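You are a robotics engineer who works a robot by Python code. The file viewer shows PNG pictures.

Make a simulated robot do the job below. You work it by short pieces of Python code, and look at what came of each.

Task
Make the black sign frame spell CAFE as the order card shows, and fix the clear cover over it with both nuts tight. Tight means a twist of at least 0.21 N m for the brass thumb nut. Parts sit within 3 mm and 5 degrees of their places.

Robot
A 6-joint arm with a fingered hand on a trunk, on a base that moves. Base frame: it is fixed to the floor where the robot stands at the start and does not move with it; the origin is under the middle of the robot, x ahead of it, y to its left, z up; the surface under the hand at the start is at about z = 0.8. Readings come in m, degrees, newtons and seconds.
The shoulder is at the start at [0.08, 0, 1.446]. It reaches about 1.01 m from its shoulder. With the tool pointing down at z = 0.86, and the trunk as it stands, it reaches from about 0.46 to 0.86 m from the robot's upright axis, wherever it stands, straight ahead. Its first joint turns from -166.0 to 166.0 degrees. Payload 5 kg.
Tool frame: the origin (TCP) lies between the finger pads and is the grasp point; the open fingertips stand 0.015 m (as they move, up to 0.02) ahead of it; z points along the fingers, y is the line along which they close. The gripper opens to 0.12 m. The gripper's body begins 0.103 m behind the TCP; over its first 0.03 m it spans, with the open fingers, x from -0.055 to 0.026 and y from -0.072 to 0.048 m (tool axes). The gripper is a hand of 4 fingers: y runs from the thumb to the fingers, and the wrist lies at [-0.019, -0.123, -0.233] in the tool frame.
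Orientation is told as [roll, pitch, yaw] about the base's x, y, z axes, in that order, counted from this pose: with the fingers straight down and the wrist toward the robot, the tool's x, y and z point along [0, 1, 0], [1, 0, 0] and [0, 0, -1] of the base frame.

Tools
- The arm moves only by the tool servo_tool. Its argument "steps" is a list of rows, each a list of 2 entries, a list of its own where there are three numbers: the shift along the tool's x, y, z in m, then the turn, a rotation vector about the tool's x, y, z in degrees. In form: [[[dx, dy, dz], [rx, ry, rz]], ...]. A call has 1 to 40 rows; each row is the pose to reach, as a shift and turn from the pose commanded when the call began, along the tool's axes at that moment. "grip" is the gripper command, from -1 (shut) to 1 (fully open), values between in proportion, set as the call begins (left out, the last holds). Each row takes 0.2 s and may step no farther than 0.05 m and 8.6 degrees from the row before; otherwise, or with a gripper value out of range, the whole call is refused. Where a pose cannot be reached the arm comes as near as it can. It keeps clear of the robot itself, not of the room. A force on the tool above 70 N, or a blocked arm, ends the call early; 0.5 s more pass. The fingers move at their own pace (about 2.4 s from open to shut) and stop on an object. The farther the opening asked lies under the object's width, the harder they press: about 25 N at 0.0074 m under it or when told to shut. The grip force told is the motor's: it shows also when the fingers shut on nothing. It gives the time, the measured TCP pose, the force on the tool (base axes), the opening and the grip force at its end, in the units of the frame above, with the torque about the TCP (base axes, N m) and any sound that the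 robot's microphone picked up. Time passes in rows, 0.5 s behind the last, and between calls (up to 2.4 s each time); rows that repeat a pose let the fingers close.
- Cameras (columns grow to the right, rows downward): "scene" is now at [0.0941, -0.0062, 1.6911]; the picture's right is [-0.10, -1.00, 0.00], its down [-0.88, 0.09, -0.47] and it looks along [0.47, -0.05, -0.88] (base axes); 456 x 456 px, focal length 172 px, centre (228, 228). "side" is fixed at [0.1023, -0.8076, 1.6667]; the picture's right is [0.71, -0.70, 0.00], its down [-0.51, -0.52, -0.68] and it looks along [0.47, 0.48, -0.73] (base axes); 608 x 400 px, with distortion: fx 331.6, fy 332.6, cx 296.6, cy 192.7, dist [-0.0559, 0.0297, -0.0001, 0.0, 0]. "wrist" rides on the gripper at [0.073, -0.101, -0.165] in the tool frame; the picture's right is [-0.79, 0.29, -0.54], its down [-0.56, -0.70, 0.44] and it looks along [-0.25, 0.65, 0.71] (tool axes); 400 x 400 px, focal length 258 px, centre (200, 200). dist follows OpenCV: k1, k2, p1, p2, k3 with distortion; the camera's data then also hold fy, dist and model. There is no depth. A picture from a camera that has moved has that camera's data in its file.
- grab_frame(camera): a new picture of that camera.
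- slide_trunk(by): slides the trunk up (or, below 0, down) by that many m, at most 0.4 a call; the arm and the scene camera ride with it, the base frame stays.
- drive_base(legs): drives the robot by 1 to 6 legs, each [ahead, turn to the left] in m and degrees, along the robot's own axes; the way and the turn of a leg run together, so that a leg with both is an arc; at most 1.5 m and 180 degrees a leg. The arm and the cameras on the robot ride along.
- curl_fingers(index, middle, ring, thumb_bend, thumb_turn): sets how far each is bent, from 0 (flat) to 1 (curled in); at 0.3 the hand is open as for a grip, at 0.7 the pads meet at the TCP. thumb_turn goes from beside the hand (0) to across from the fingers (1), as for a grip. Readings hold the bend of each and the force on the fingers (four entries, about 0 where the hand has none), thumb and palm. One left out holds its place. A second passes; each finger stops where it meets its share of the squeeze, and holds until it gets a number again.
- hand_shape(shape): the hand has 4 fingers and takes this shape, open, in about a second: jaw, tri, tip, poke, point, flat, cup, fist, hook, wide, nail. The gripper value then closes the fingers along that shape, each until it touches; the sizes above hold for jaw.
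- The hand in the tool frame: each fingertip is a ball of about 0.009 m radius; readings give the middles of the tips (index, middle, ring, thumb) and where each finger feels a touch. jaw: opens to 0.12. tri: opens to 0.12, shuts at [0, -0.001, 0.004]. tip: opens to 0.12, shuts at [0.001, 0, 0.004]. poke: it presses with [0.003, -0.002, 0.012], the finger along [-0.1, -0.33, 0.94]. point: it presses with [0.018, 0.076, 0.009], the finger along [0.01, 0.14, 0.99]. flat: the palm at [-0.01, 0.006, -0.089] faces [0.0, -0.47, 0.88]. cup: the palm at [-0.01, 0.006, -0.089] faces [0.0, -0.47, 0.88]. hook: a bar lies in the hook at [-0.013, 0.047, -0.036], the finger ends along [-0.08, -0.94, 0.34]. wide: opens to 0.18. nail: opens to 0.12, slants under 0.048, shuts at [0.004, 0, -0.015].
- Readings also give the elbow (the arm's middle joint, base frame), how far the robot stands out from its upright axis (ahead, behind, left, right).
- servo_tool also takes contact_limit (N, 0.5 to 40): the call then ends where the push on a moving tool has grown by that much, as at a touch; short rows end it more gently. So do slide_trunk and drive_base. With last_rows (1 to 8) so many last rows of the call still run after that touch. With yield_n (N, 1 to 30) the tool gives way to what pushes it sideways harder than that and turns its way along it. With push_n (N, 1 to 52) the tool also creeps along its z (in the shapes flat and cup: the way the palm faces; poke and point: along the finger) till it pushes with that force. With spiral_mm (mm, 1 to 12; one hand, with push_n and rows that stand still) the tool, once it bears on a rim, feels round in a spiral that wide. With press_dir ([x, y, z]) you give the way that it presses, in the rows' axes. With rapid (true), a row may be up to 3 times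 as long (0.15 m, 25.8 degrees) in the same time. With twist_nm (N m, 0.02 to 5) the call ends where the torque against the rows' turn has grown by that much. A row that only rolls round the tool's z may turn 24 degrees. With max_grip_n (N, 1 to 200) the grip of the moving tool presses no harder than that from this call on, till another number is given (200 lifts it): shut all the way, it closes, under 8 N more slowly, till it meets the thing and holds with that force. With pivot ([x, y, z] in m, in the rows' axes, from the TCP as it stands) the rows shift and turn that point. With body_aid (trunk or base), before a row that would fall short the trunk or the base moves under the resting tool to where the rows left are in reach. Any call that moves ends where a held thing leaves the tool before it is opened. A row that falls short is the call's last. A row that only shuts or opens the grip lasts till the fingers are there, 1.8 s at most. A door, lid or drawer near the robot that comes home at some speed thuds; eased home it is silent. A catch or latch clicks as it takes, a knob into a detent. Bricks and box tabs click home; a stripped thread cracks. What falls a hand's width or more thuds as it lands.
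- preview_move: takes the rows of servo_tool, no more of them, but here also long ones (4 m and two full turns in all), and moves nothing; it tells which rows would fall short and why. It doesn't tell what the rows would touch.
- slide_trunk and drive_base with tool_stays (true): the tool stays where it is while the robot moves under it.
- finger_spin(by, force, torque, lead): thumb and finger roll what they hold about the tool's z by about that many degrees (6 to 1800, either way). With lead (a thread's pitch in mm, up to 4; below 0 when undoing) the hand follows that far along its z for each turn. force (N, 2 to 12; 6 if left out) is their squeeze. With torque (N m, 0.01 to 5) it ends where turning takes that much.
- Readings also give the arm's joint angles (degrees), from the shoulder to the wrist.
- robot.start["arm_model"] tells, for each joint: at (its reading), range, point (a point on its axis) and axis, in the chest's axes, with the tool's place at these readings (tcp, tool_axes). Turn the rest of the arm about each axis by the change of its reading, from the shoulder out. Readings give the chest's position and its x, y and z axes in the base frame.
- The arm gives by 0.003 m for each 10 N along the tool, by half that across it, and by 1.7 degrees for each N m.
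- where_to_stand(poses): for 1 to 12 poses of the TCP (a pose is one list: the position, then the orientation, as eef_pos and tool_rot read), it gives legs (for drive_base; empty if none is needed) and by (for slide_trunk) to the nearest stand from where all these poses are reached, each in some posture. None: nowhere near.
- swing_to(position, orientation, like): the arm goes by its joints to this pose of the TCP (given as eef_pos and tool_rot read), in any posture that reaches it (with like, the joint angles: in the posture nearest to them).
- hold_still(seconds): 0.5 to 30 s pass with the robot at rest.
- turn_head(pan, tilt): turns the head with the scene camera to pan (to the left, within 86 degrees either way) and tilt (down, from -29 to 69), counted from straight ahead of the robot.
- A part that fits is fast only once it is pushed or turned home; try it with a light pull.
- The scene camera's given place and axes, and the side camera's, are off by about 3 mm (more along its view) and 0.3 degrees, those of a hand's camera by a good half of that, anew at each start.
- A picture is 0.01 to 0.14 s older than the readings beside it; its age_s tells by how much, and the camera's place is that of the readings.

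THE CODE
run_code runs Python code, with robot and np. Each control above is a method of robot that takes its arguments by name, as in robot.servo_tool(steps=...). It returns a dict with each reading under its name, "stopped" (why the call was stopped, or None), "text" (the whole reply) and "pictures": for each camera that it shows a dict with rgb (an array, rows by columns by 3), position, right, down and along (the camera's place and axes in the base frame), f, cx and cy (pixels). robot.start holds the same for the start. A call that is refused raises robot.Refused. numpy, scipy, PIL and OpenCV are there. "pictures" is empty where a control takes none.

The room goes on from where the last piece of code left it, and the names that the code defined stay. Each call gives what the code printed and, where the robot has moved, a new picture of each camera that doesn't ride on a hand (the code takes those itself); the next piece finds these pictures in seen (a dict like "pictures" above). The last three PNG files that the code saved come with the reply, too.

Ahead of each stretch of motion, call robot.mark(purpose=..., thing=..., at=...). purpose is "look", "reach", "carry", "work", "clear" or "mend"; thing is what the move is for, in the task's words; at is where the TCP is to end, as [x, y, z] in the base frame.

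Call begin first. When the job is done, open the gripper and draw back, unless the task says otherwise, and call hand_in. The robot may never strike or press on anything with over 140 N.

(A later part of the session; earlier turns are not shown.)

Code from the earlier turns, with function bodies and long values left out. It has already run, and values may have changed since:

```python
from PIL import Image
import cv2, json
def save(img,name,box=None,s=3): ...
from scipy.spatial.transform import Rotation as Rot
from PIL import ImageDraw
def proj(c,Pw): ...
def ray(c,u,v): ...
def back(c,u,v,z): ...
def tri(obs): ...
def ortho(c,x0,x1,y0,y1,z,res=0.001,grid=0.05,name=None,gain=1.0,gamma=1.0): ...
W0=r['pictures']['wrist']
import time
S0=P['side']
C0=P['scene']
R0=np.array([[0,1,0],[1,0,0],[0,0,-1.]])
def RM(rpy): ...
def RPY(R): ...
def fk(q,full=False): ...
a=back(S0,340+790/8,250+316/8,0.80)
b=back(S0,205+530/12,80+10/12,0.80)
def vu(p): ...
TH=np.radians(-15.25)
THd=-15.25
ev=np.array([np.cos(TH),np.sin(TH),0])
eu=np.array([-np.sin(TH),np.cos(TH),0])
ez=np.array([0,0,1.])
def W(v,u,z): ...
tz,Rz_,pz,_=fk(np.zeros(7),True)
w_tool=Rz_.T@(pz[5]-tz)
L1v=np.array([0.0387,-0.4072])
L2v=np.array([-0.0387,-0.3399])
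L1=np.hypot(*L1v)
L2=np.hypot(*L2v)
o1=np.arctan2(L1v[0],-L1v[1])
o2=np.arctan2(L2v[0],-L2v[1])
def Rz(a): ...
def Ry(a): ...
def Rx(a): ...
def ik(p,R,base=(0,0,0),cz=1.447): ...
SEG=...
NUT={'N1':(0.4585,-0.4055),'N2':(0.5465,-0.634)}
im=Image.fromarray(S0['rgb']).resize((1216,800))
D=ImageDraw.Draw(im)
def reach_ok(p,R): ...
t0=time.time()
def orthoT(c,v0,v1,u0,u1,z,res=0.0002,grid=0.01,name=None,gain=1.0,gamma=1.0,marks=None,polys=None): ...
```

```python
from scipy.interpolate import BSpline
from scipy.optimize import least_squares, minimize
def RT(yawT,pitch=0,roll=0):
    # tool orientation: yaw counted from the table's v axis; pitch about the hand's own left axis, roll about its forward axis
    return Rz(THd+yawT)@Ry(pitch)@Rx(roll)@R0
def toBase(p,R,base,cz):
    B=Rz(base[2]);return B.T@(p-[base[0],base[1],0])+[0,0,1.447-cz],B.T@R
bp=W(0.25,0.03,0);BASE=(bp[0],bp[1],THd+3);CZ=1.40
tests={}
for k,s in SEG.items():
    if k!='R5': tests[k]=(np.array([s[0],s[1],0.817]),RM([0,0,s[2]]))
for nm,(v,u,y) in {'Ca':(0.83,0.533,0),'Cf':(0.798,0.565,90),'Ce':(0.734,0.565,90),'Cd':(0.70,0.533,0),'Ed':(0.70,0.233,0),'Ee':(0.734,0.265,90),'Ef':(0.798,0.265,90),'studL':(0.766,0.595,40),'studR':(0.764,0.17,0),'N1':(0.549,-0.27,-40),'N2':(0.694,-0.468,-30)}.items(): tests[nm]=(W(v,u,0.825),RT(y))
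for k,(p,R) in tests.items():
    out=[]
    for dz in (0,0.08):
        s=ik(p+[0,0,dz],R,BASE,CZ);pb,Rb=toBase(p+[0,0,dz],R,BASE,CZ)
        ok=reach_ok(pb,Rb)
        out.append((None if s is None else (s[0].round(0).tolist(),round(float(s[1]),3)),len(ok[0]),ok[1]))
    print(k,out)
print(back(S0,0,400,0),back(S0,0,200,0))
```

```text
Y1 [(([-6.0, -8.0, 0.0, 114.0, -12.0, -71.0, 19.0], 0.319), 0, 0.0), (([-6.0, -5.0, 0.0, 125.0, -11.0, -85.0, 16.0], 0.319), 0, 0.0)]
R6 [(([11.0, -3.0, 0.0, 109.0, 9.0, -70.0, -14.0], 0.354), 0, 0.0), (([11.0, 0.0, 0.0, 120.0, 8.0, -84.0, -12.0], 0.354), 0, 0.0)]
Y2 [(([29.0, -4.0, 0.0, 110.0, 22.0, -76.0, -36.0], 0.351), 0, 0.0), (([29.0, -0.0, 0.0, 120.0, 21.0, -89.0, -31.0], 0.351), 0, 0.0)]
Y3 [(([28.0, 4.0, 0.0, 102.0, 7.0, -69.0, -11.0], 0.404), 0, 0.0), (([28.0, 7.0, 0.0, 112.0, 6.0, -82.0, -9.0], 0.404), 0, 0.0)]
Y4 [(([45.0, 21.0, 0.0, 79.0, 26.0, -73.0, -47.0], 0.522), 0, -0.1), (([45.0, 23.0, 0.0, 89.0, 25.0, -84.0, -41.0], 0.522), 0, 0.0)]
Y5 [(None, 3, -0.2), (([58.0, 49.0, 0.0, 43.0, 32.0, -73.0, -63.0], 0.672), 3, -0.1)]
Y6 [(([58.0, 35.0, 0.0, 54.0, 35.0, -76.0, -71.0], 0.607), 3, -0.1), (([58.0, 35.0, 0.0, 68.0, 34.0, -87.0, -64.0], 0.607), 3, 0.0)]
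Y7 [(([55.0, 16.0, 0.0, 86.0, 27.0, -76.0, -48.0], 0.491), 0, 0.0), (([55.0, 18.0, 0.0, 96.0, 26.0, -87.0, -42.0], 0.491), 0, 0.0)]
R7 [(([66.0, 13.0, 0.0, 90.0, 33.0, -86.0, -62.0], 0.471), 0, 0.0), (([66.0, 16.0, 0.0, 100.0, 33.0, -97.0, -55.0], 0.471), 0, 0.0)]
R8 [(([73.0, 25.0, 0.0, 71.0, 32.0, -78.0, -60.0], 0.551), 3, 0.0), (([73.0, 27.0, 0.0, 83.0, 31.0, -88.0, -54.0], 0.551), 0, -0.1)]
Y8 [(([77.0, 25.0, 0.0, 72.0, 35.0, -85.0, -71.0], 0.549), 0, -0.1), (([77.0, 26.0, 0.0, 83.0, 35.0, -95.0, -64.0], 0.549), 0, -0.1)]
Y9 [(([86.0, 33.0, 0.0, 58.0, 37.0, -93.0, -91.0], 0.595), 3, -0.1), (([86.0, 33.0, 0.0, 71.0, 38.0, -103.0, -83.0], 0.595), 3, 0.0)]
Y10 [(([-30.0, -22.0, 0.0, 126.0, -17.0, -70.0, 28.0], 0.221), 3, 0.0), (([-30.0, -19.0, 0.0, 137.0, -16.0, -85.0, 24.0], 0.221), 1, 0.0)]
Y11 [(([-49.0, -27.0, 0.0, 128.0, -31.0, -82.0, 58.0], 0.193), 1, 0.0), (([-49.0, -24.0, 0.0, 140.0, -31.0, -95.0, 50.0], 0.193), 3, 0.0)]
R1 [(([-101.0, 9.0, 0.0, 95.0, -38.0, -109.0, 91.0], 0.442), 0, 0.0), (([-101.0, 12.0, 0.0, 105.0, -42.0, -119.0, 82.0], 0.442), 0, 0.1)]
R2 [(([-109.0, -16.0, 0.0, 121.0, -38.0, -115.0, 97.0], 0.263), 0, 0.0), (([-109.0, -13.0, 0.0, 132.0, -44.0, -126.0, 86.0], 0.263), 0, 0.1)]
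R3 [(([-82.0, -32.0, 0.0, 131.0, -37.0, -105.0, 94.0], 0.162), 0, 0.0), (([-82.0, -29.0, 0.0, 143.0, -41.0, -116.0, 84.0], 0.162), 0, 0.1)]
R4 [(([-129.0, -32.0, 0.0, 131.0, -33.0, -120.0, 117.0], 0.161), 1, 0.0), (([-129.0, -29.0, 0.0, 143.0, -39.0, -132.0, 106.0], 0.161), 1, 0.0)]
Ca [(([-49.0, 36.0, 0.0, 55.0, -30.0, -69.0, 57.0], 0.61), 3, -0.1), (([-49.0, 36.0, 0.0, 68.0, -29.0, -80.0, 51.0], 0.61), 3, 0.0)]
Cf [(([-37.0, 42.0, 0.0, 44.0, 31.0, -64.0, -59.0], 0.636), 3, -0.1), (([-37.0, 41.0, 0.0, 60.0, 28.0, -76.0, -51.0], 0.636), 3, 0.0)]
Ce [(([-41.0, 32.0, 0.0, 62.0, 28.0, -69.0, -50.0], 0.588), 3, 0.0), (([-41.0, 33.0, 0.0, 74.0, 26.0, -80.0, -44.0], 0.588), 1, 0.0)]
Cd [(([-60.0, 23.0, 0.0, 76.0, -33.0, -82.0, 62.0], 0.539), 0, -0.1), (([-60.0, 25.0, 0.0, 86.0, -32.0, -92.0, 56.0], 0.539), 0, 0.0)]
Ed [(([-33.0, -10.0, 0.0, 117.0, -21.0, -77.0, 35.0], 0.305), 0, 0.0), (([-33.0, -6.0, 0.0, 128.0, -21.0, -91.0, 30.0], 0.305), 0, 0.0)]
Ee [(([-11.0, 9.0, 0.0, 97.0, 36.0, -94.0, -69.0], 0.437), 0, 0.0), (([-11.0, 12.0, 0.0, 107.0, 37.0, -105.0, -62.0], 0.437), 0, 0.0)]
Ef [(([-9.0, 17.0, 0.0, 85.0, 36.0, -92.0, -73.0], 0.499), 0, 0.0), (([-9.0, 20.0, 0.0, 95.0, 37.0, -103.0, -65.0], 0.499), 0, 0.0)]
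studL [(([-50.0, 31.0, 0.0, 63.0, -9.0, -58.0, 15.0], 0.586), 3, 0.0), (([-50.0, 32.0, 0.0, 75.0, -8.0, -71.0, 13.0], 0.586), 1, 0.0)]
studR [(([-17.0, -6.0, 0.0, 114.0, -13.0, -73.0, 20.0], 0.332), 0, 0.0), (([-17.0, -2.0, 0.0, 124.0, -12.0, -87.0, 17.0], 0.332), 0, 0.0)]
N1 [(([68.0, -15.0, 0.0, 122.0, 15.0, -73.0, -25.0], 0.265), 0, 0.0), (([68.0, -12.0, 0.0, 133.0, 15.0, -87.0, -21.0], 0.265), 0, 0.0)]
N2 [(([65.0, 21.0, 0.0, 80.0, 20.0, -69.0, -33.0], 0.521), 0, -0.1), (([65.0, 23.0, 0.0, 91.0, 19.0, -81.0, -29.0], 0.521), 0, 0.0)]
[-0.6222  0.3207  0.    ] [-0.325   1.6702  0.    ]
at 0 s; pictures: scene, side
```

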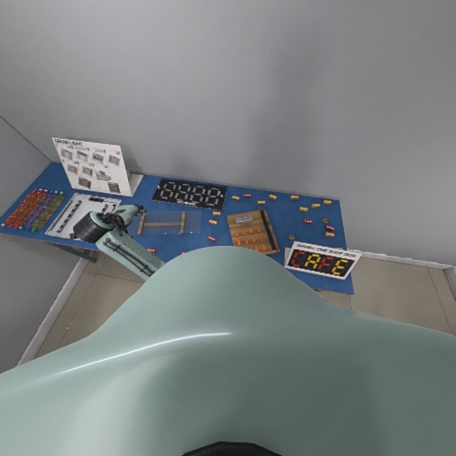

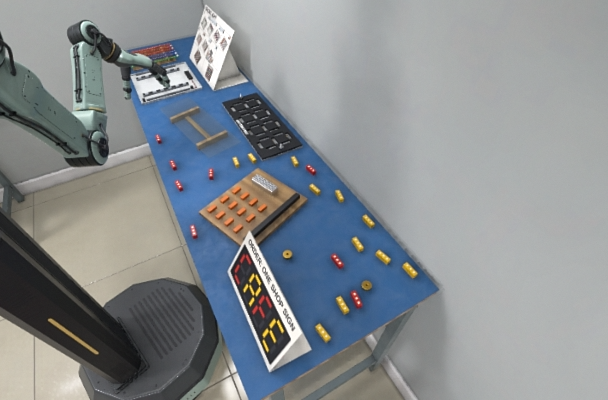

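```python
from scipy.spatial.transform import Slerp
LOG=[];LAST=robot.start
def upd(r,tag=''):
    global LAST
    LAST=r;LOG.append((tag,{k:v for k,v in r.items() if k!='pictures'}));return r
def pose(r=None):
    r=r or LAST;return np.array(r['eef_pos']),RM(r['tool_rot'])
def gval(w): return float(np.clip(w/0.06-1,-1,1))
def brief(r=None):
    r=r or LAST;p,R=pose(r)
    print('t',r['time_s'],'vu',vu(p),'z',p[2],'rot',r['tool_rot'],'F',r['force'],'w',r['gripper_width'],'gf',r['grip_force'],'stop',r['stopped'], 'snd',[ (k,v) for k,v in r.items() if 'sound' in k or 'hear' in k])
def smooth_path(pts,Rs,blend=0.04,vmax=0.045,wmax=7.8,acc=0.014,endv=0.004):
    # polyline with rounded corners, sampled into 0.2 s rows with gentle start and stop
    pts=[np.array(p,float) for p in pts];n=len(pts)
    dense=[];par=[]
    for i in range(n-1):
        a,b=pts[i],pts[i+1];L=np.linalg.norm(b-a)
        def bl(j):
            if j==0 or j==n-1: return 0.
            bb=blend[j-1] if np.ndim(blend) else blend
            return min(bb,0.5*np.linalg.norm(pts[j]-pts[j-1]) if j>1 else 0.85*np.linalg.norm(pts[j]-pts[j-1]),0.5*np.linalg.norm(pts[j+1]-pts[j]) if j<n-2 else 0.85*np.linalg.norm(pts[j+1]-pts[j]))
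        s0=bl(i)/max(L,1e-9);s1=1-bl(i+1)/max(L,1e-9)
        for s in np.linspace(s0,s1,60): dense.append(a+(b-a)*s);par.append(i+s)
        if i<n-2:
            c=pts[i+2];L2_=np.linalg.norm(c-b);s2=bl(i+1)/max(L2_,1e-9);A=a+(b-a)*s1;C=b+(c-b)*s2
            for t in np.linspace(0,1,40)[1:-1]:
                dense.append((1-t)**2*A+2*t*(1-t)*b+t*t*C);par.append((1-t)**2*(i+s1)+2*t*(1-t)*(i+1)+t*t*(i+1+s2))
    dense=np.array(dense);par=np.clip(np.array(par),0,n-1)
    sl=Slerp(np.arange(n),Rot.from_matrix(np.array(Rs)));rr=sl(par)
    dl=np.linalg.norm(np.diff(dense,axis=0),axis=1);da=np.degrees((rr[:-1].inv()*rr[1:]).magnitude())
    ds=np.maximum(np.maximum(dl,da*vmax/wmax),1e-9);s=np.r_[0,np.cumsum(ds)];T=s[-1]
    N=1
    while True:
        k=np.arange(N);st=np.minimum(np.minimum(acc*(k+1),endv+acc*(N-1-k)*0.8),vmax)
        if st.sum()>=T: break
        N+=1
    ss=np.cumsum(st*T/st.sum())
    return [(np.array([np.interp(x,s,dense[:,j]) for j in range(3)]),sl(np.clip(np.interp(x,s,par),0,n-1)).as_matrix()) for x in ss]
def to_rows(poses,p0,R0_):
    return [[[float(x) for x in R0_.T@(p-p0)],[float(x) for x in Rot.from_matrix(R0_.T@R).as_rotvec(degrees=True)]] for p,R in poses]
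def base_now(r=None):
    r=r or LAST;c=r['chest position'];ax=np.array(r['chest axes'])[0]
    return (c[0],c[1],np.degrees(np.arctan2(ax[1],ax[0]))),c[2]
def check(poses,base=None,cz=None,verbose=True):
    b,z=base_now();base=base or b;cz=cz or z
    out=[ik(p,R,base,cz) for p,R in poses]
    if any(o is None for o in out): print('OUT OF REACH rows',[i for i,o in enumerate(out) if o is None]);out=[o for o in out if o is not None]
    Q=np.array([o[0] for o in out]);rho=np.array([o[1] for o in out]);d=np.array([o[2] for o in out])
    front=rho[np.abs(Q[:,0])<58]
    if verbose: print('rows',len(poses),'j1',Q[:,0].min().round(),Q[:,0].max().round(),'j6max',np.abs(Q[:,5]).max().round(),'j4',Q[:,3].min().round(),Q[:,3].max().round(),'rho',rho.min().round(3),rho.max().round(3),'front rho',front.min().round(3) if len(front) else None,'dmax',d.max().round(3))
def plan(wps,**kw):
    p0,R0_=pose()
    poses=smooth_path([p0]+[w[0] for w in wps],[R0_]+[w[1] for w in wps],**kw)
    return poses,to_rows(poses,p0,R0_)
def go(wps,width=None,tag='',dry=False,opts=None,**kw):
    poses,rows=plan(wps,**kw);check(poses)
    pv=robot.preview_move(steps=rows[:40])
    if dry: print(pv['text']);return pv
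    global PV;PV=pv
    if not pv_ok(pv): print(pv['text']);raise RuntimeError('preview says rows fall short')
    o=dict(opts or {})
    if width is not None: o['grip']=gval(width)
    r=upd(robot.servo_tool(steps=rows,**o),tag);brief();return r
PICS={}
def wrist(name):
    c=robot.grab_frame(camera='wrist')['pictures']['wrist'];c['tcp']=pose();PICS[name]=c;return c
pR1=W(0.3446,0.4865,0.816)
robot.mark(purpose='reach',thing='red segment',at=[float(x) for x in pR1])
r=upd(robot.hand_shape(shape='tip'),'tip');print(r['text'])
pv=go([(pR1+[0,0,0.06],RT(0))],dry=True);print(pv)
```

```text
time_s: 0.9
eef_pos: [0.475, 0.3609, 1.043]
tool_rot: [0.1, 0.0, -0.1]
force: [0.3, 0.5, 0.1]
torque: [0.01, 0.0, -0.01]
gripper_width: 0.1161
grip_force: 0.0
shape: tip
bend: [0.32, 0.9, 0.94, 0.3, 0.97]
finger forces: [0.0, 0.0, 0.0, 0.0, 0.1, 0.0]
fingertips: [[-0.0002, 0.0643, 0.0054], [-0.012, -0.0039, -0.0499], [-0.0327, -0.0078, -0.0626], [-0.0005, -0.0707, 0.002]]
joint angles: [-51.4, 17.9, 0.0, 115.6, -29.3, -106.1, 36.3]
elbow: [0.1795, 0.127, 1.0685]
trunk travel left (down, up): [-0.725, 0.115]
robot x, y, heading: [0.0024, 0.0028, 0.1]
stands out: [0.551, 0.296, 0.451, 0.338]
chest position: [0.0007, 0.0001, 1.4472]
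chest axes: [[1.0, 0.0, 0.0], [0.0, 1.0, -0.0001], [0.0, 0.0001, 1.0]]
head pan, tilt: [-5.6, 62.0]
rows 8 j1 -57.0 -52.0 j6max 105.0 j4 92.0 114.0 rho 0.438 0.468 front rho 0.438 dmax 0.578
every row is in reach
fingertips at the last pose, as now bent (base frame): [[0.522, 0.361, 0.871], [0.453, 0.367, 0.926], [0.444, 0.348, 0.939], [0.393, 0.396, 0.874]]
{'stopped': None, 'text': 'every row is in reach\nfingertips at the last pose, as now bent (base frame): [[0.522, 0.361, 0.871], [0.453, 0.367, 0.926], [0.444, 0.348, 0.939], [0.393, 0.396, 0.874]]', 'every row is in reach': '', 'fingertips at the last pose, as now bent (base frame)': [[0.522, 0.361, 0.871], [0.453, 0.367, 0.926], [0.444, 0.348, 0.939], [0.393, 0.396, 0.874]], 'pictures': {}}
at 1 s; pictures: scene, side
```

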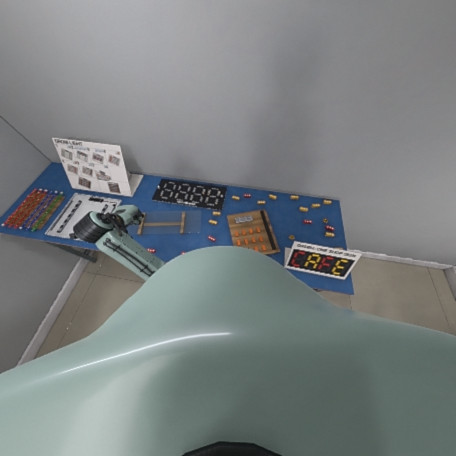

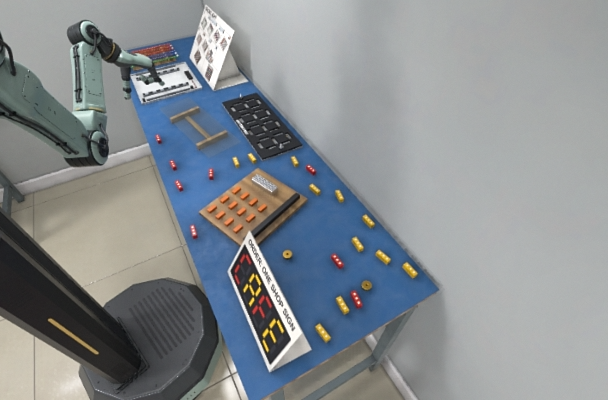

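```python
def pv_ok(pv): return pv['text'].startswith('every row is in reach')
wrist('start_tip')
r=go([(pR1+[0,0,0.04],RT(0))],width=0.032,tag='hover R1')
print(r['text'])
c=wrist('hoverR1');save(c,'a.png',None,3)
s=r['pictures']['side'];uv=proj(s,pose()[0]);save(s,'b.png',(int(uv[0])-70,int(uv[1])-110,int(uv[0])+60,int(uv[1])+30),8)
```

```text
rows 8 j1 -57.0 -52.0 j6max 105.0 j4 89.0 114.0 rho 0.438 0.468 front rho 0.438 dmax 0.59
t 3.0 vu [0.3437 0.4855] z 0.8553 rot [-0.1, 0.2, -15.1] F [0.7, 0.8, -0.4] w 0.0322 gf 0.1 stop None snd []
time_s: 3.0
eef_pos: [0.4593, 0.378, 0.8553]
tool_rot: [-0.1, 0.2, -15.1]
force: [0.7, 0.8, -0.4]
torque: [-0.02, 0.02, 0.0]
gripper_width: 0.0322
grip_force: 0.1
shape: tip
bend: [0.61, 0.93, 0.95, 0.59, 1.0]
finger forces: [0.0, 0.0, 0.0, 0.0, 0.0, 0.0]
fingertips: [[0.0013, 0.0229, 0.0035], [-0.0119, -0.004, -0.0558], [-0.033, -0.0079, -0.0653], [0.0005, -0.0259, 0.003]]
joint angles: [-56.7, 12.6, 0.0, 89.3, -34.8, -89.0, 68.3]
elbow: [0.1511, 0.107, 1.0536]
joints allow a turn about the tool's z of: [60.0, -230.0]
trunk travel left (down, up): [-0.725, 0.115]
robot x, y, heading: [0.0024, 0.0028, 0.1]
stands out: [0.517, 0.296, 0.498, 0.338]
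chest position: [0.0007, 0.0002, 1.4472]
chest axes: [[1.0, 0.0, 0.0], [0.0, 1.0, -0.0002], [0.0, 0.0002, 1.0]]
head pan, tilt: [-5.6, 62.0]
Traceback (most recent call last):
  File "code13", line 7, in <module>
    s=r['pictures']['side'];uv=proj(s,pose()[0]);save(s,'b.png',(int(uv[0])-70,int(uv[1])-110,int(uv[0])+60,int(uv[1])+30),8)
      ~~~~~~~~~~~~~^^^^^^^^
KeyError: 'side'
at 3 s; pictures: scene, side, a.png
```

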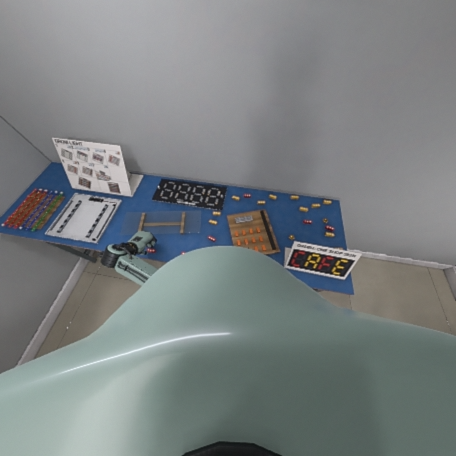

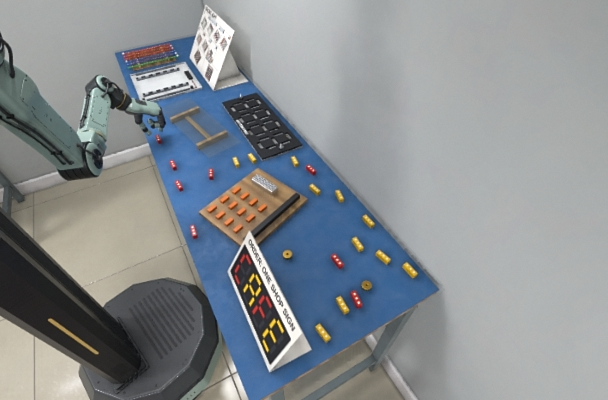

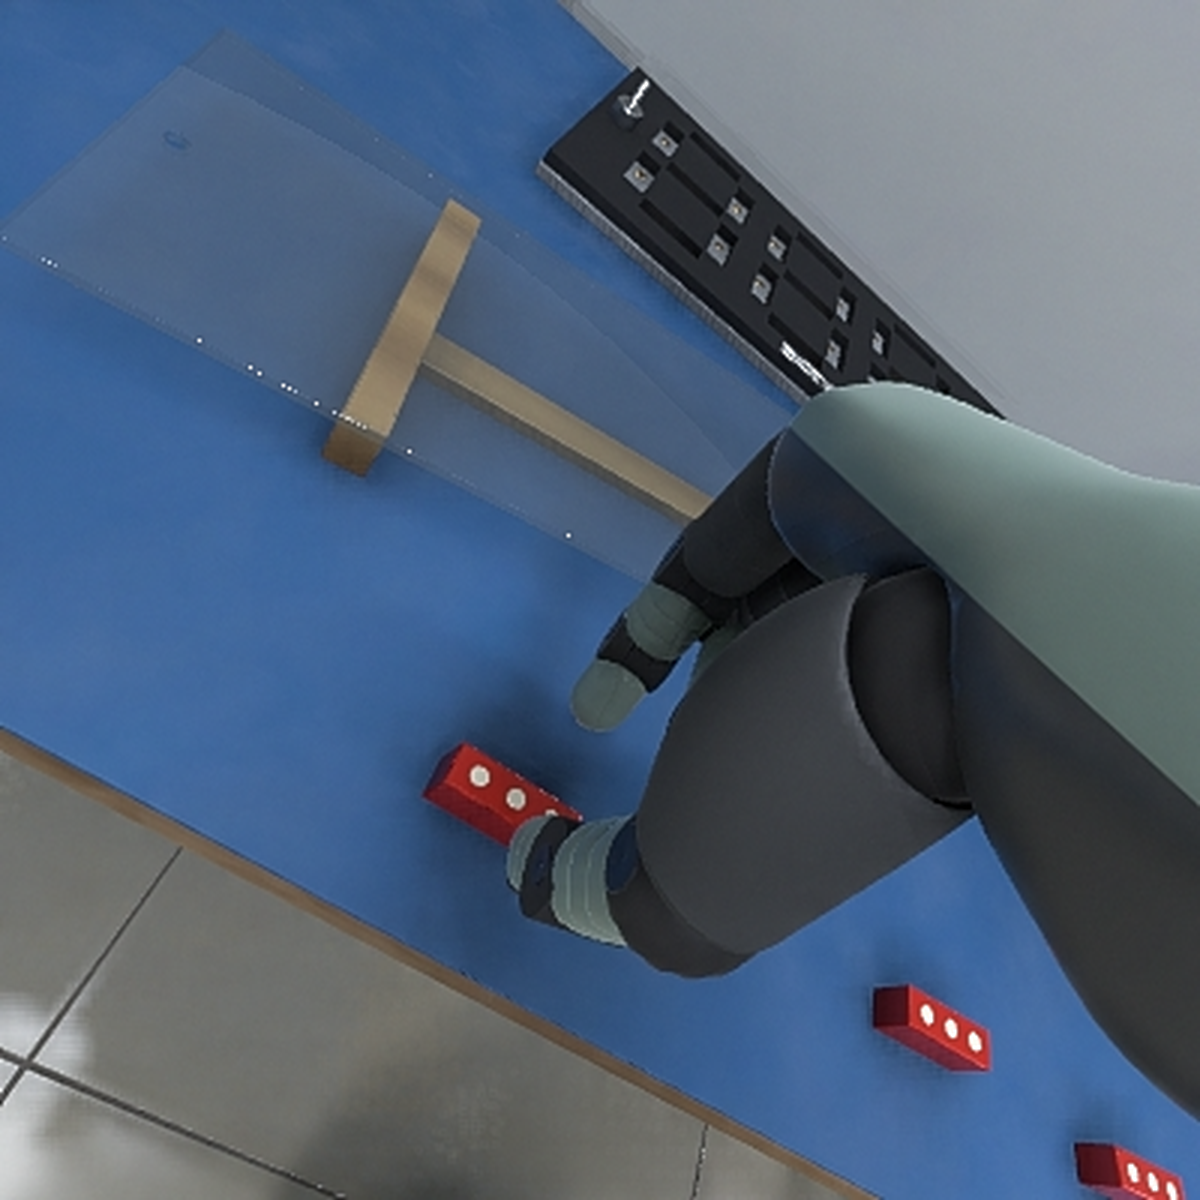

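```python
from scipy.special import ndtr
for k in PICS:
    c=PICS[k];p,R=c['tcp'];print(k,R.T@(c['position']-p),R.T@c['right'],R.T@c['down'],R.T@c['along'],c['age_s'])
SL,SW,SH=0.044,0.014,0.016
def cover(poly,px,sig=0.55):
    # soft coverage of a convex polygon at pixel centres px
    poly=np.asarray(poly);e=np.roll(poly,-1,0)-poly
    area=np.sum(poly[:,0]*e[:,1]-poly[:,1]*e[:,0]);n=np.stack([-e[:,1],e[:,0]],1)*np.sign(area);n/=np.linalg.norm(n,axis=1)[:,None]+1e-12
    d=px@n.T-np.sum(poly*n,1)
    if len(poly)>6: return ndtr(d.min(1)/sig)
    return ndtr(d/sig).prod(1)
ANG=np.linspace(0,2*np.pi,24,endpoint=False)
def seg_faces(c,p,R,dims=None):
    # p: middle of the top face; R columns: long axis, short axis, up
    L,Wd,H,lp,lr,lh=dims or SDIM
    def X(a,b,h): return p+R@np.array([a,b,h])
    top=[X(-L/2,-Wd/2,0),X(L/2,-Wd/2,0),X(L/2,Wd/2,0),X(-L/2,Wd/2,0)]
    e=R.T@(c['position']-p);sa=np.sign(e[0]);sb=np.sign(e[1])
    side=[X(-L/2,sb*Wd/2,0),X(L/2,sb*Wd/2,0),X(L/2,sb*Wd/2,-H),X(-L/2,sb*Wd/2,-H)] if abs(e[1])>Wd/2 else None
    end=[X(sa*L/2,-Wd/2,0),X(sa*L/2,Wd/2,0),X(sa*L/2,Wd/2,-H),X(sa*L/2,-Wd/2,-H)] if abs(e[0])>L/2 else None
    leds=[[X(i*lp+lr*np.cos(t),lr*np.sin(t),lh) for t in ANG] for i in (-1,0,1)]
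    f=lambda q: None if q is None else proj(c,np.array(q))
    return f(top),f(side),f(end),[f(l) for l in leds]
SDIM=[SL,SW,SH,0.013,0.003,0.0004]
def seg_design(c,p,R,px,dims=None):
    t,s,e,leds=seg_faces(c,p,R,dims)
    z=np.zeros(len(px));ct=cover(t,px);cs=z if s is None else cover(s,px);ce=z if e is None else cover(e,px);cl=sum(cover(l,px) for l in leds)
    bg=1-ct-cs-ce;m=(px-px.mean(0))/20
    return np.stack([ct-cl,cl,cs,ce,bg,bg*m[:,0],bg*m[:,1]],1)
def seg_pixels(c,p,R,mask=None,grow=3,dims=None):
    t,s,e,_=seg_faces(c,p,R,dims);Hh,Ww=c['rgb'].shape[:2];m=np.zeros((Hh,Ww),np.uint8)
    for q in (t,s,e):
        if q is not None: cv2.fillConvexPoly(m,np.round((q-.5)*16).astype(np.int32),1,shift=4)
    m=cv2.dilate(m,cv2.getStructuringElement(cv2.MORPH_ELLIPSE,(2*grow+1,2*grow+1)))
    if mask is not None: m[mask>0]=0
    yy,xx=np.nonzero(m);return np.stack([xx+.5,yy+.5],1),c['rgb'][yy,xx].astype(float)
def lin_res(A,Y):
    w=np.ones(len(Y))
    for _ in range(3):
        B=np.linalg.solve((A*w[:,None]).T@A+1e-3*np.eye(A.shape[1]),(A*w[:,None]).T@Y);r=Y-A@B;w=1/(1+(r**2).sum(1)/40**2)
    return r
def colmask(c):
    x=c['rgb'].astype(float);R_,G,B=x[...,0],x[...,1],x[...,2]
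    return (R_>1.7*G)&(R_>50),(R_>1.5*B)&(G>1.3*B)&(R_>70)&(G>0.6*R_),(B>1.25*G)&(B>1.7*R_)&(B>50)
def handmask_table(c):
    red,yel,blue=colmask(c);good=(red|yel|blue|(c['rgb'].min(2)>165)).astype(np.uint8)
    bad=cv2.morphologyEx(1-good,cv2.MORPH_OPEN,np.ones((5,5),np.uint8))
    return cv2.dilate(bad,np.ones((4,4),np.uint8))
def Rseg(yaw): return Rz(yaw+90)   # yaw: tool yaw (world) of the crosswise pinch
def fit_seg_table(cs,p0,yaw0,freez=False,masks=None,show=None,freedims=False):
    x=np.r_[np.array(p0)*1000,yaw0];
    if freedims: x=np.r_[x,np.array(SDIM[:5])*1000]
    masks=masks or [handmask_table(c) for c in cs]
    z0=p0[2]
    def unpack(x): return np.array([x[0],x[1],x[2] if freez else z0*1000])/1000,Rseg(x[3]),(list(x[4:]/1000)+[SDIM[5]] if freedims else None)
    for it,grow in enumerate((6,3,3)):
        p,R,dm=unpack(x);PX=[seg_pixels(c,p,R,m,grow,dm) for c,m in zip(cs,masks)]
        def f(x):
            p,R,dm=unpack(x);return np.concatenate([lin_res(seg_design(c,p,R,px,dm),Y).ravel() for c,(px,Y) in zip(cs,PX)])
        x0=x.copy();s=least_squares(lambda d:f(x0+d-1),np.ones(len(x)),loss='soft_l1',f_scale=20,diff_step=0.02,max_nfev=25);x=x0+s.x-1
    p,R,dm=unpack(x)
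    if show: draw_seg(cs[-1],p,R,show,dm,masks[-1])
    return p,x[3],float(np.sqrt(np.mean(s.fun**2))),[len(q[0]) for q in PX],dm
def draw_seg(c,p,R,name,dm=None,mask=None,half=45,s=8):
    t,sd,e,leds=seg_faces(c,p,R,dm);m=t.mean(0).round().astype(int);box=(m[0]-half,m[1]-half,m[0]+half,m[1]+half)
    rgb=c['rgb'].copy()
    if mask is not None: rgb[mask>0]=(rgb[mask>0]*0.7+np.array([50,0,50])).astype(np.uint8)
    I=Image.fromarray(rgb).crop(box).resize((2*half*s,2*half*s),Image.BICUBIC);D=ImageDraw.Draw(I)
    for q in [t,sd,e]+leds:
        if q is not None: pts=[tuple((a-box[:2])*s) for a in q];D.line(pts+pts[:1],fill=(0,255,0))
    if name: I.save(name)
    return I
cs=[PICS['start_tip'],PICS['hoverR1']]
o=fit_seg_table(cs,pR1,-15,freez=True,show='a.png',freedims=True);print(o,vu(o[0]))
for c in cs: o2=fit_seg_table([c],o[0],-15);print(o2,vu(o2[0]))
o=fit_seg_table(cs,W(0.3534,0.3005,0.816),-14,freez=True,show='b.png',freedims=True);print(o,vu(o[0]))
s=seen['side'];uv=proj(s,pose()[0]);save(s,'c.png',(int(uv[0])-80,int(uv[1])-70,int(uv[0])+50,int(uv[1])+40),9)
```

```text
start_tip [ 0.0711 -0.1017 -0.1648] [-0.7891  0.2879 -0.5426] [-0.56   -0.7001  0.4429] [-0.2523  0.6533  0.7138] 0.045
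hoverR1 [ 0.0715 -0.102  -0.1653] [-0.7886  0.2887 -0.5428] [-0.5613 -0.6986  0.4438] [-0.2512  0.6547  0.713 ] 0.028
(array([0.4599, 0.3783, 0.8159]), np.float64(-15.157029737908244), 14.318489584997426, [820, 1161], [np.float64(0.043510287049271214), np.float64(0.013962461997214529), np.float64(0.0165122022274035), np.float64(0.01283385884779754), np.float64(0.0029796254006620444), 0.0004]) [0.3442 0.486 ]
(array([0.4602, 0.3787, 0.8159]), np.float64(-15.482239643225164), 11.888821439921447, [824], None) [0.3444 0.4864]
(array([0.4595, 0.378 , 0.8159]), np.float64(-15.578738276450393), 12.33970226300667, [1145], None) [0.3439 0.4856]
(array([0.4209, 0.1922, 0.8184]), np.float64(-13.11559624984734), 14.59271615013746, [686, 1155], [np.float64(0.04398235838782524), np.float64(0.014116457293510219), np.float64(0.01634531820407545), np.float64(0.012915177787963217), np.float64(0.003036696395791), 0.0004]) [0.3555 0.2961]
at 3 s; pictures: a.png, b.png, c.png
```

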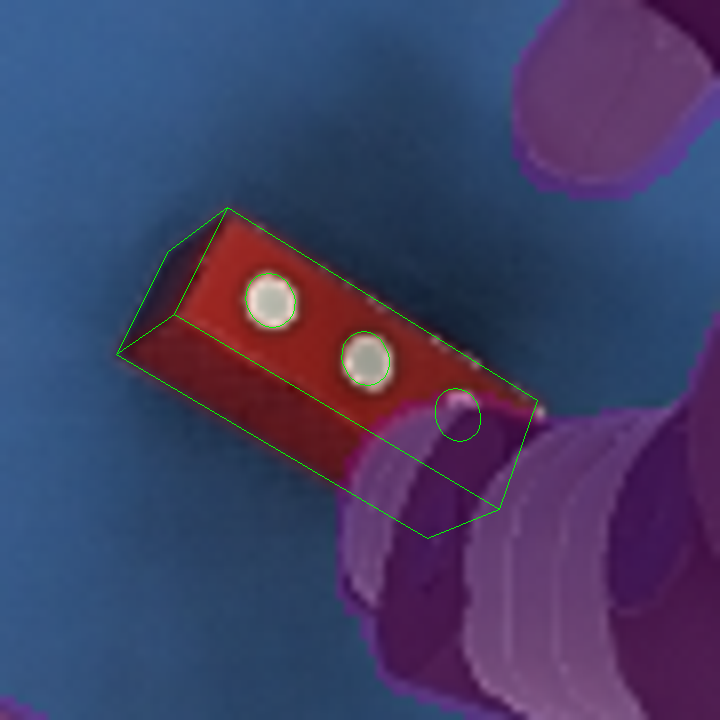

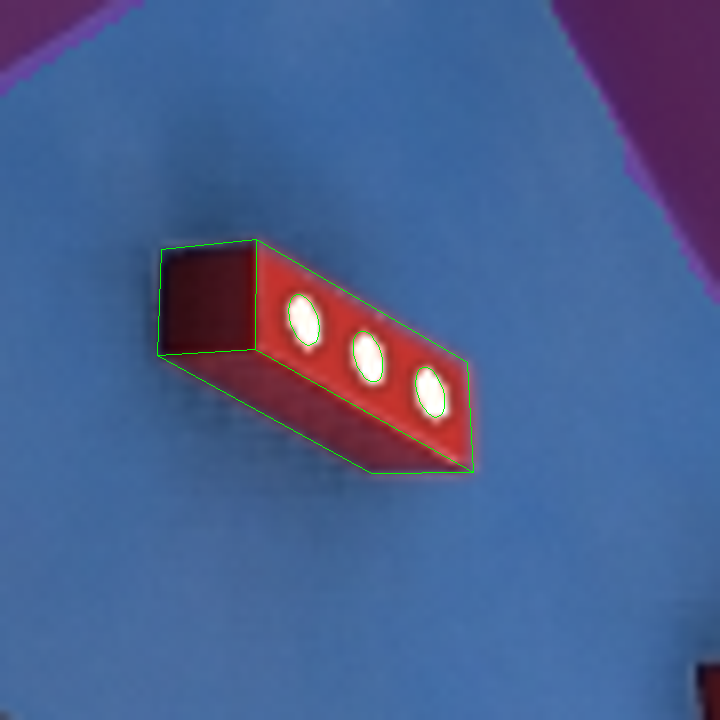

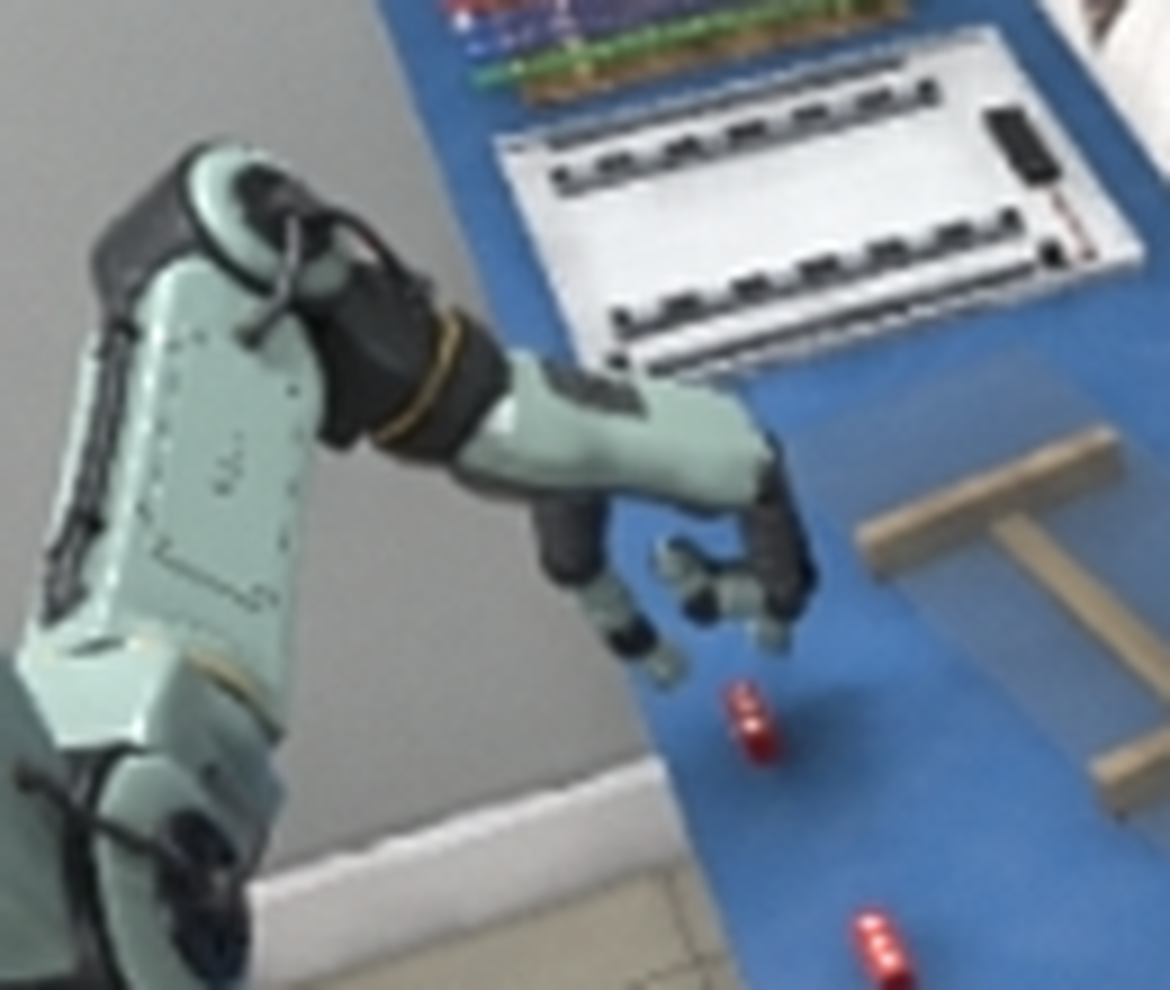

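```python
s=seen['side'];p,R=pose();uv=proj(s,p);box=(int(uv[0])-80,int(uv[1])-70,int(uv[0])+30,int(uv[1])+25);S=12
I=Image.fromarray(s['rgb']).crop(box).resize(((box[2]-box[0])*S,(box[3]-box[1])*S),Image.BICUBIC);D=ImageDraw.Draw(I)
for y in (-0.08,-0.06,-0.04,0,0.04,0.06):
    q=(proj(s,[p+R@[0,y,z] for z in np.linspace(0.02,-0.2,12)])-box[:2])*S;D.line([tuple(a) for a in q],fill=(255,255,0));D.text(tuple(q[0]),str(y),fill=(255,0,0))
for z in (0,-0.05,-0.1,-0.15):
    q=(proj(s,[p+R@[0,y,z] for y in (-0.08,0.06)])-box[:2])*S;D.line([tuple(a) for a in q],fill=(0,255,255))
for t in LAST['fingertips']:
    q=(proj(s,p+R@t)-box[:2])*S;D.ellipse([q[0]-4,q[1]-4,q[0]+4,q[1]+4],fill=(255,0,0))
I.save('a.png')
c=PICS['hoverR1'];box=(150,190,240,310);S=9
I=Image.fromarray(c['rgb']).crop(box).resize((90*S,120*S),Image.BICUBIC);D=ImageDraw.Draw(I)
for t in (LAST['fingertips'][0],LAST['fingertips'][3]):
    X=p+R@t;q=(proj(c,X)-box[:2])*S;rr=0.009*c['f']/((X-c['position'])@c['along'])*S;D.ellipse([q[0]-rr,q[1]-rr,q[0]+rr,q[1]+rr],outline=(255,0,0))
I.save('b.png')
```

```text
at 3 s; pictures: a.png, b.png
```

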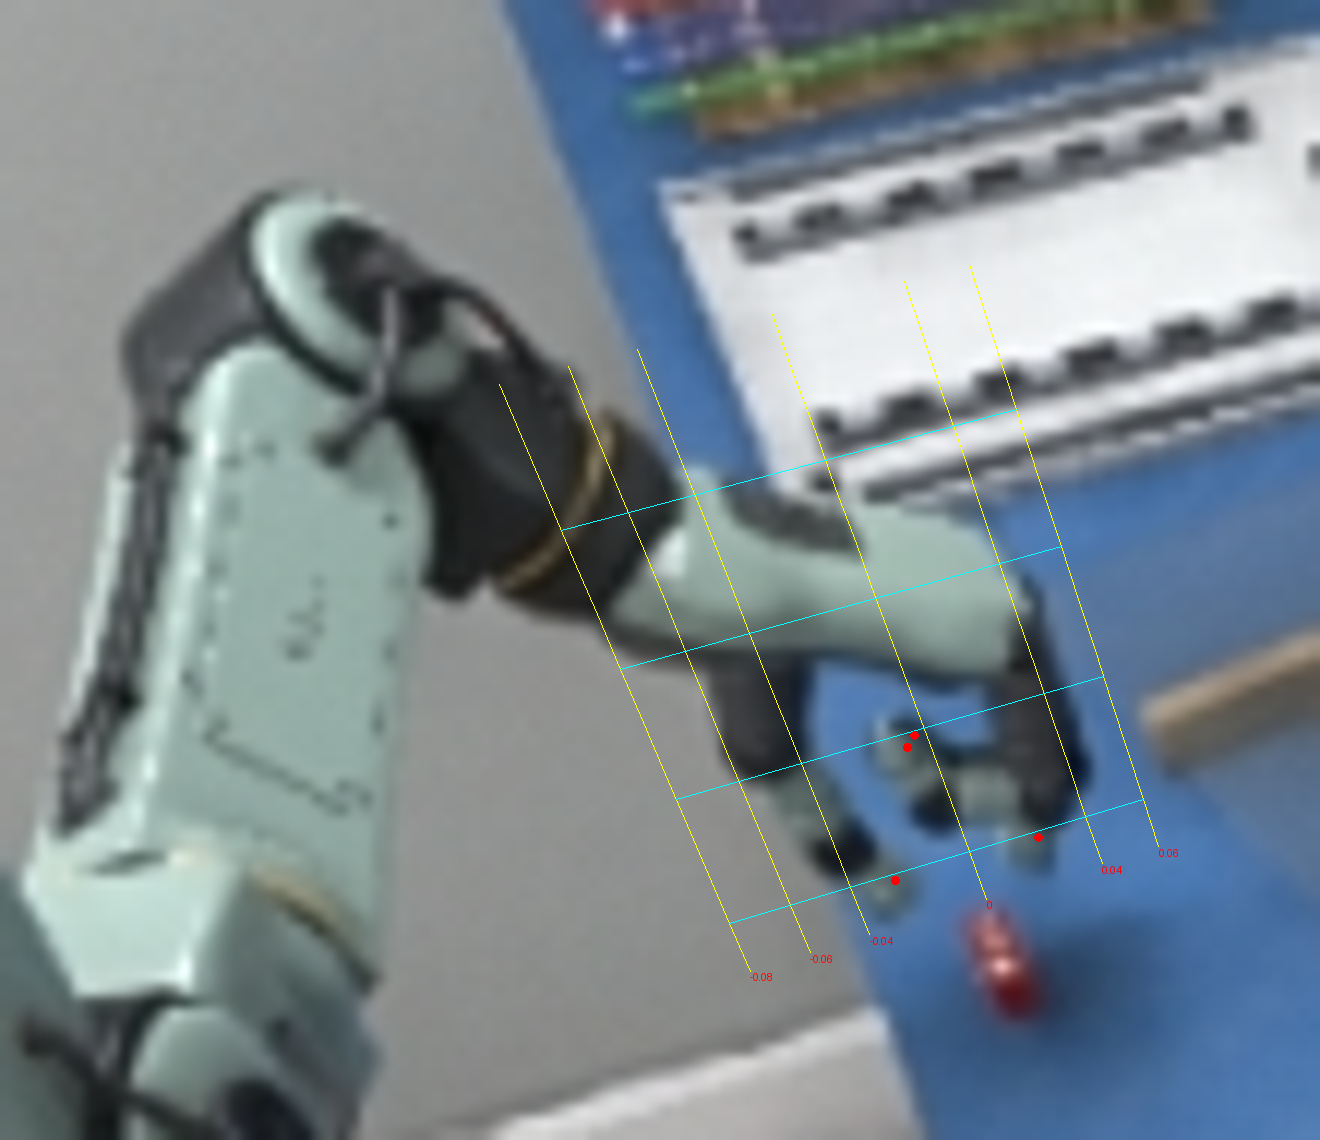

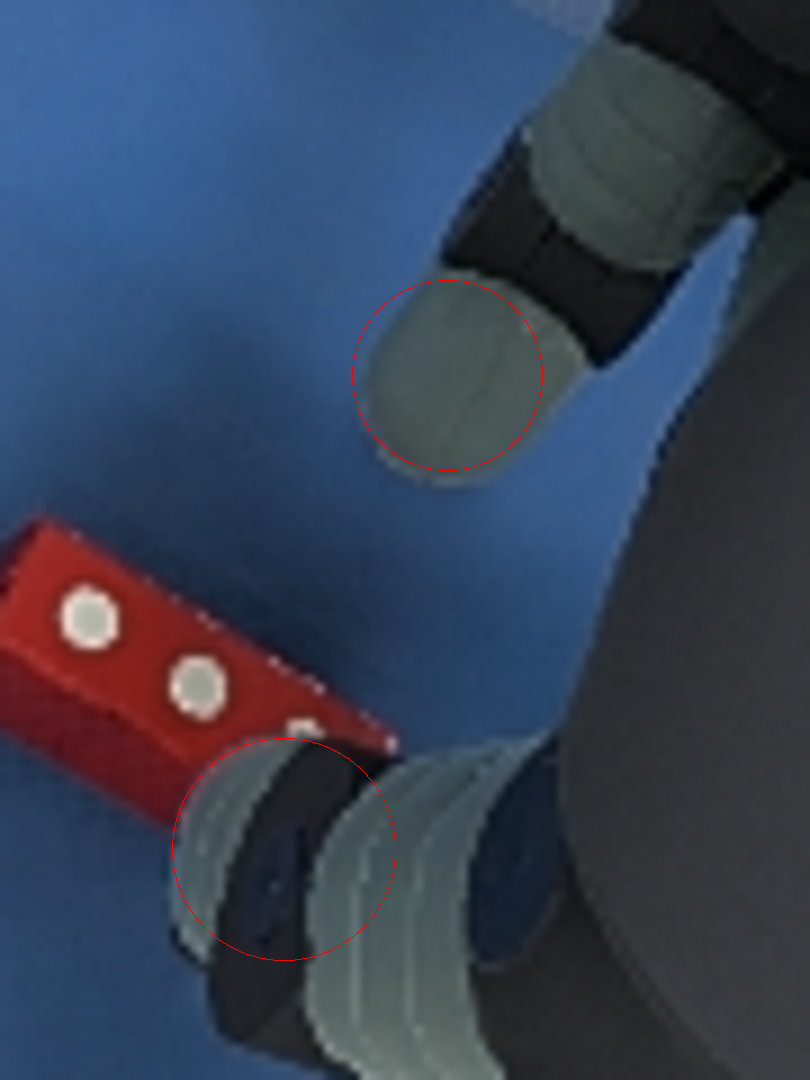

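```python
o=fit_seg_table([PICS['hoverR1']],pR1,-15,freez=True);print(o)
PINCH=np.array([0.0008,-0.001,0.0])
pg=np.array([0.4594,0.3777,0.8155]);Rg=RM([0,0,-15.3]);pg=pg-Rg@PINCH
r=go([(pg,Rg)],tag='down R1',acc=0.008,endv=0.002)
c=wrist('preR1');o=fit_seg_table([c],pR1,-15,freez=True,show='a.png');p,R=pose();print(o,R.T@(o[0]-p))
r=upd(robot.servo_tool(steps=[[[0,0,0],[0,0,0]]],grip=-1,max_grip_n=8),'close R1');print(r['text'])
c=wrist('gripR1');save(c,'b.png',(140,190,260,310),8)
```

```text
(array([0.4585, 0.3791, 0.8186]), np.float64(-15.552098935544665), 12.145370217872673, [1168], None)
Traceback (most recent call last):
  File "code16", line 5, in <module>
    r=go([(pg,Rg)],tag='down R1',acc=0.008,endv=0.002)
  File "code12", line 57, in go
    poses,rows=plan(wps,**kw);check(poses)
                              ~~~~~^^^^^^^
  File "code12", line 47, in check
    out=[ik(p,R,base,cz) for p,R in poses]
         ~~^^^^^^^^^^^^^
  File "code8", line 18, in ik
    j2=np.degrees(g-al-o1);j4=np.degrees(g+be-o2)-j2
                                         ~~~~^~~
ValueError: setting an array element with a sequence. The requested array has an inhomogeneous shape after 1 dimensions. The detected shape was (5,) + inhomogeneous part.
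at 3 s; pictures: none, as the robot has not moved
```

```python
def ik(p,R,base=(0,0,0),cz=1.447,_w=w_tool.copy(),_Rz=Rz_.copy()):
    L1=np.hypot(0.0387,0.4072);L2=np.hypot(0.0387,0.3399);o1=np.arctan2(0.0387,0.4072);o2=np.arctan2(-0.0387,0.3399)
    B=Rz(base[2]);pc=B.T@(np.array(p)-[base[0],base[1],cz]);Rc=B.T@R
    w=pc+Rc@_w-[0.0799,0,0]
    j1=-np.degrees(np.arctan2(w[1],w[0]));rho=np.hypot(w[0],w[1]);d=np.hypot(rho,w[2])
    if d>L1+L2-1e-4: return None
    g=np.arctan2(rho,-w[2]);al=np.arccos((L1**2+d*d-L2**2)/(2*L1*d));be=np.arccos((L2**2+d*d-L1**2)/(2*L2*d))
    j2=np.degrees(g-al-o1);j4=np.degrees(g+be-o2)-j2
    M=(Rz(-j1)@Ry(-(j2+j4))).T@Rc@_Rz.T
    a,b,c=Rot.from_matrix(M).as_euler('ZYZ',degrees=True)
    return np.array([j1,j2,0,j4,-a,-b,-c]),rho,d
pg[2]=0.816
r=go([(pg,Rg)],tag='down R1',acc=0.008,endv=0.002)
c=wrist('preR1');o=fit_seg_table([c],pR1,-15,freez=True,show='a.png');p,R=pose();print(o,R.T@(o[0]-p))
r=upd(robot.servo_tool(steps=[[[0,0,0],[0,0,0]]],grip=-1,max_grip_n=8),'close R1');print(r['text'])
c=wrist('gripR1');save(c,'b.png',(140,190,260,310),8)
```

```text
rows 5 j1 -57.0 -57.0 j6max 88.0 j4 83.0 88.0 rho 0.467 0.467 front rho 0.467 dmax 0.613
t 4.2 vu [0.3441 0.4852] z 0.8168 rot [0.0, -0.3, -15.5] F [0.7, 0.2, -0.1] w 0.0329 gf 0.0 stop None snd []
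(array([0.4575, 0.3789, 0.8163]), np.float64(-17.112572247191945), 9.53053611942714, [808], None) [ 0.0007 -0.0023  0.0005]
time_s: 6.1
eef_pos: [0.4595, 0.3776, 0.817]
tool_rot: [0.1, -0.3, -15.5]
force: [0.2, -0.6, 1.0]
mean force: [-0.08, 0.19, -0.03]
torque: [0.04, 0.0, 0.05]
gripper_width: 0.0122
grip_force: 7.7
shape: tip
bend: [0.65, 0.97, 0.98, 0.67, 1.0]
finger forces: [7.0, 0.0, 0.0, 0.0, 7.0, 0.0]
fingertips: [[0.0017, 0.0159, 0.0045], [-0.0116, -0.0038, -0.062], [-0.0328, -0.0071, -0.0711], [0.0005, -0.0122, 0.0035]]
touch: [[0.0011, 0.0084, 0.0041], -, -, [0.0008, -0.0051, 0.0034]]
joint angles: [-56.8, 12.4, 0.0, 82.9, -35.5, -83.7, 72.6]
elbow: [0.1504, 0.1054, 1.0569]
joints allow a turn about the tool's z of: [90.0, -190.0]
trunk travel left (down, up): [-0.725, 0.115]
robot x, y, heading: [0.0024, 0.0028, 0.1]
stands out: [0.513, 0.296, 0.498, 0.338]
chest position: [0.0007, -0.0, 1.4472]
chest axes: [[1.0, 0.0, 0.0], [0.0, 1.0, -0.0001], [0.0, 0.0001, 1.0]]
head pan, tilt: [-5.6, 62.0]
at 6 s; pictures: scene, side, a.png, b.png
```

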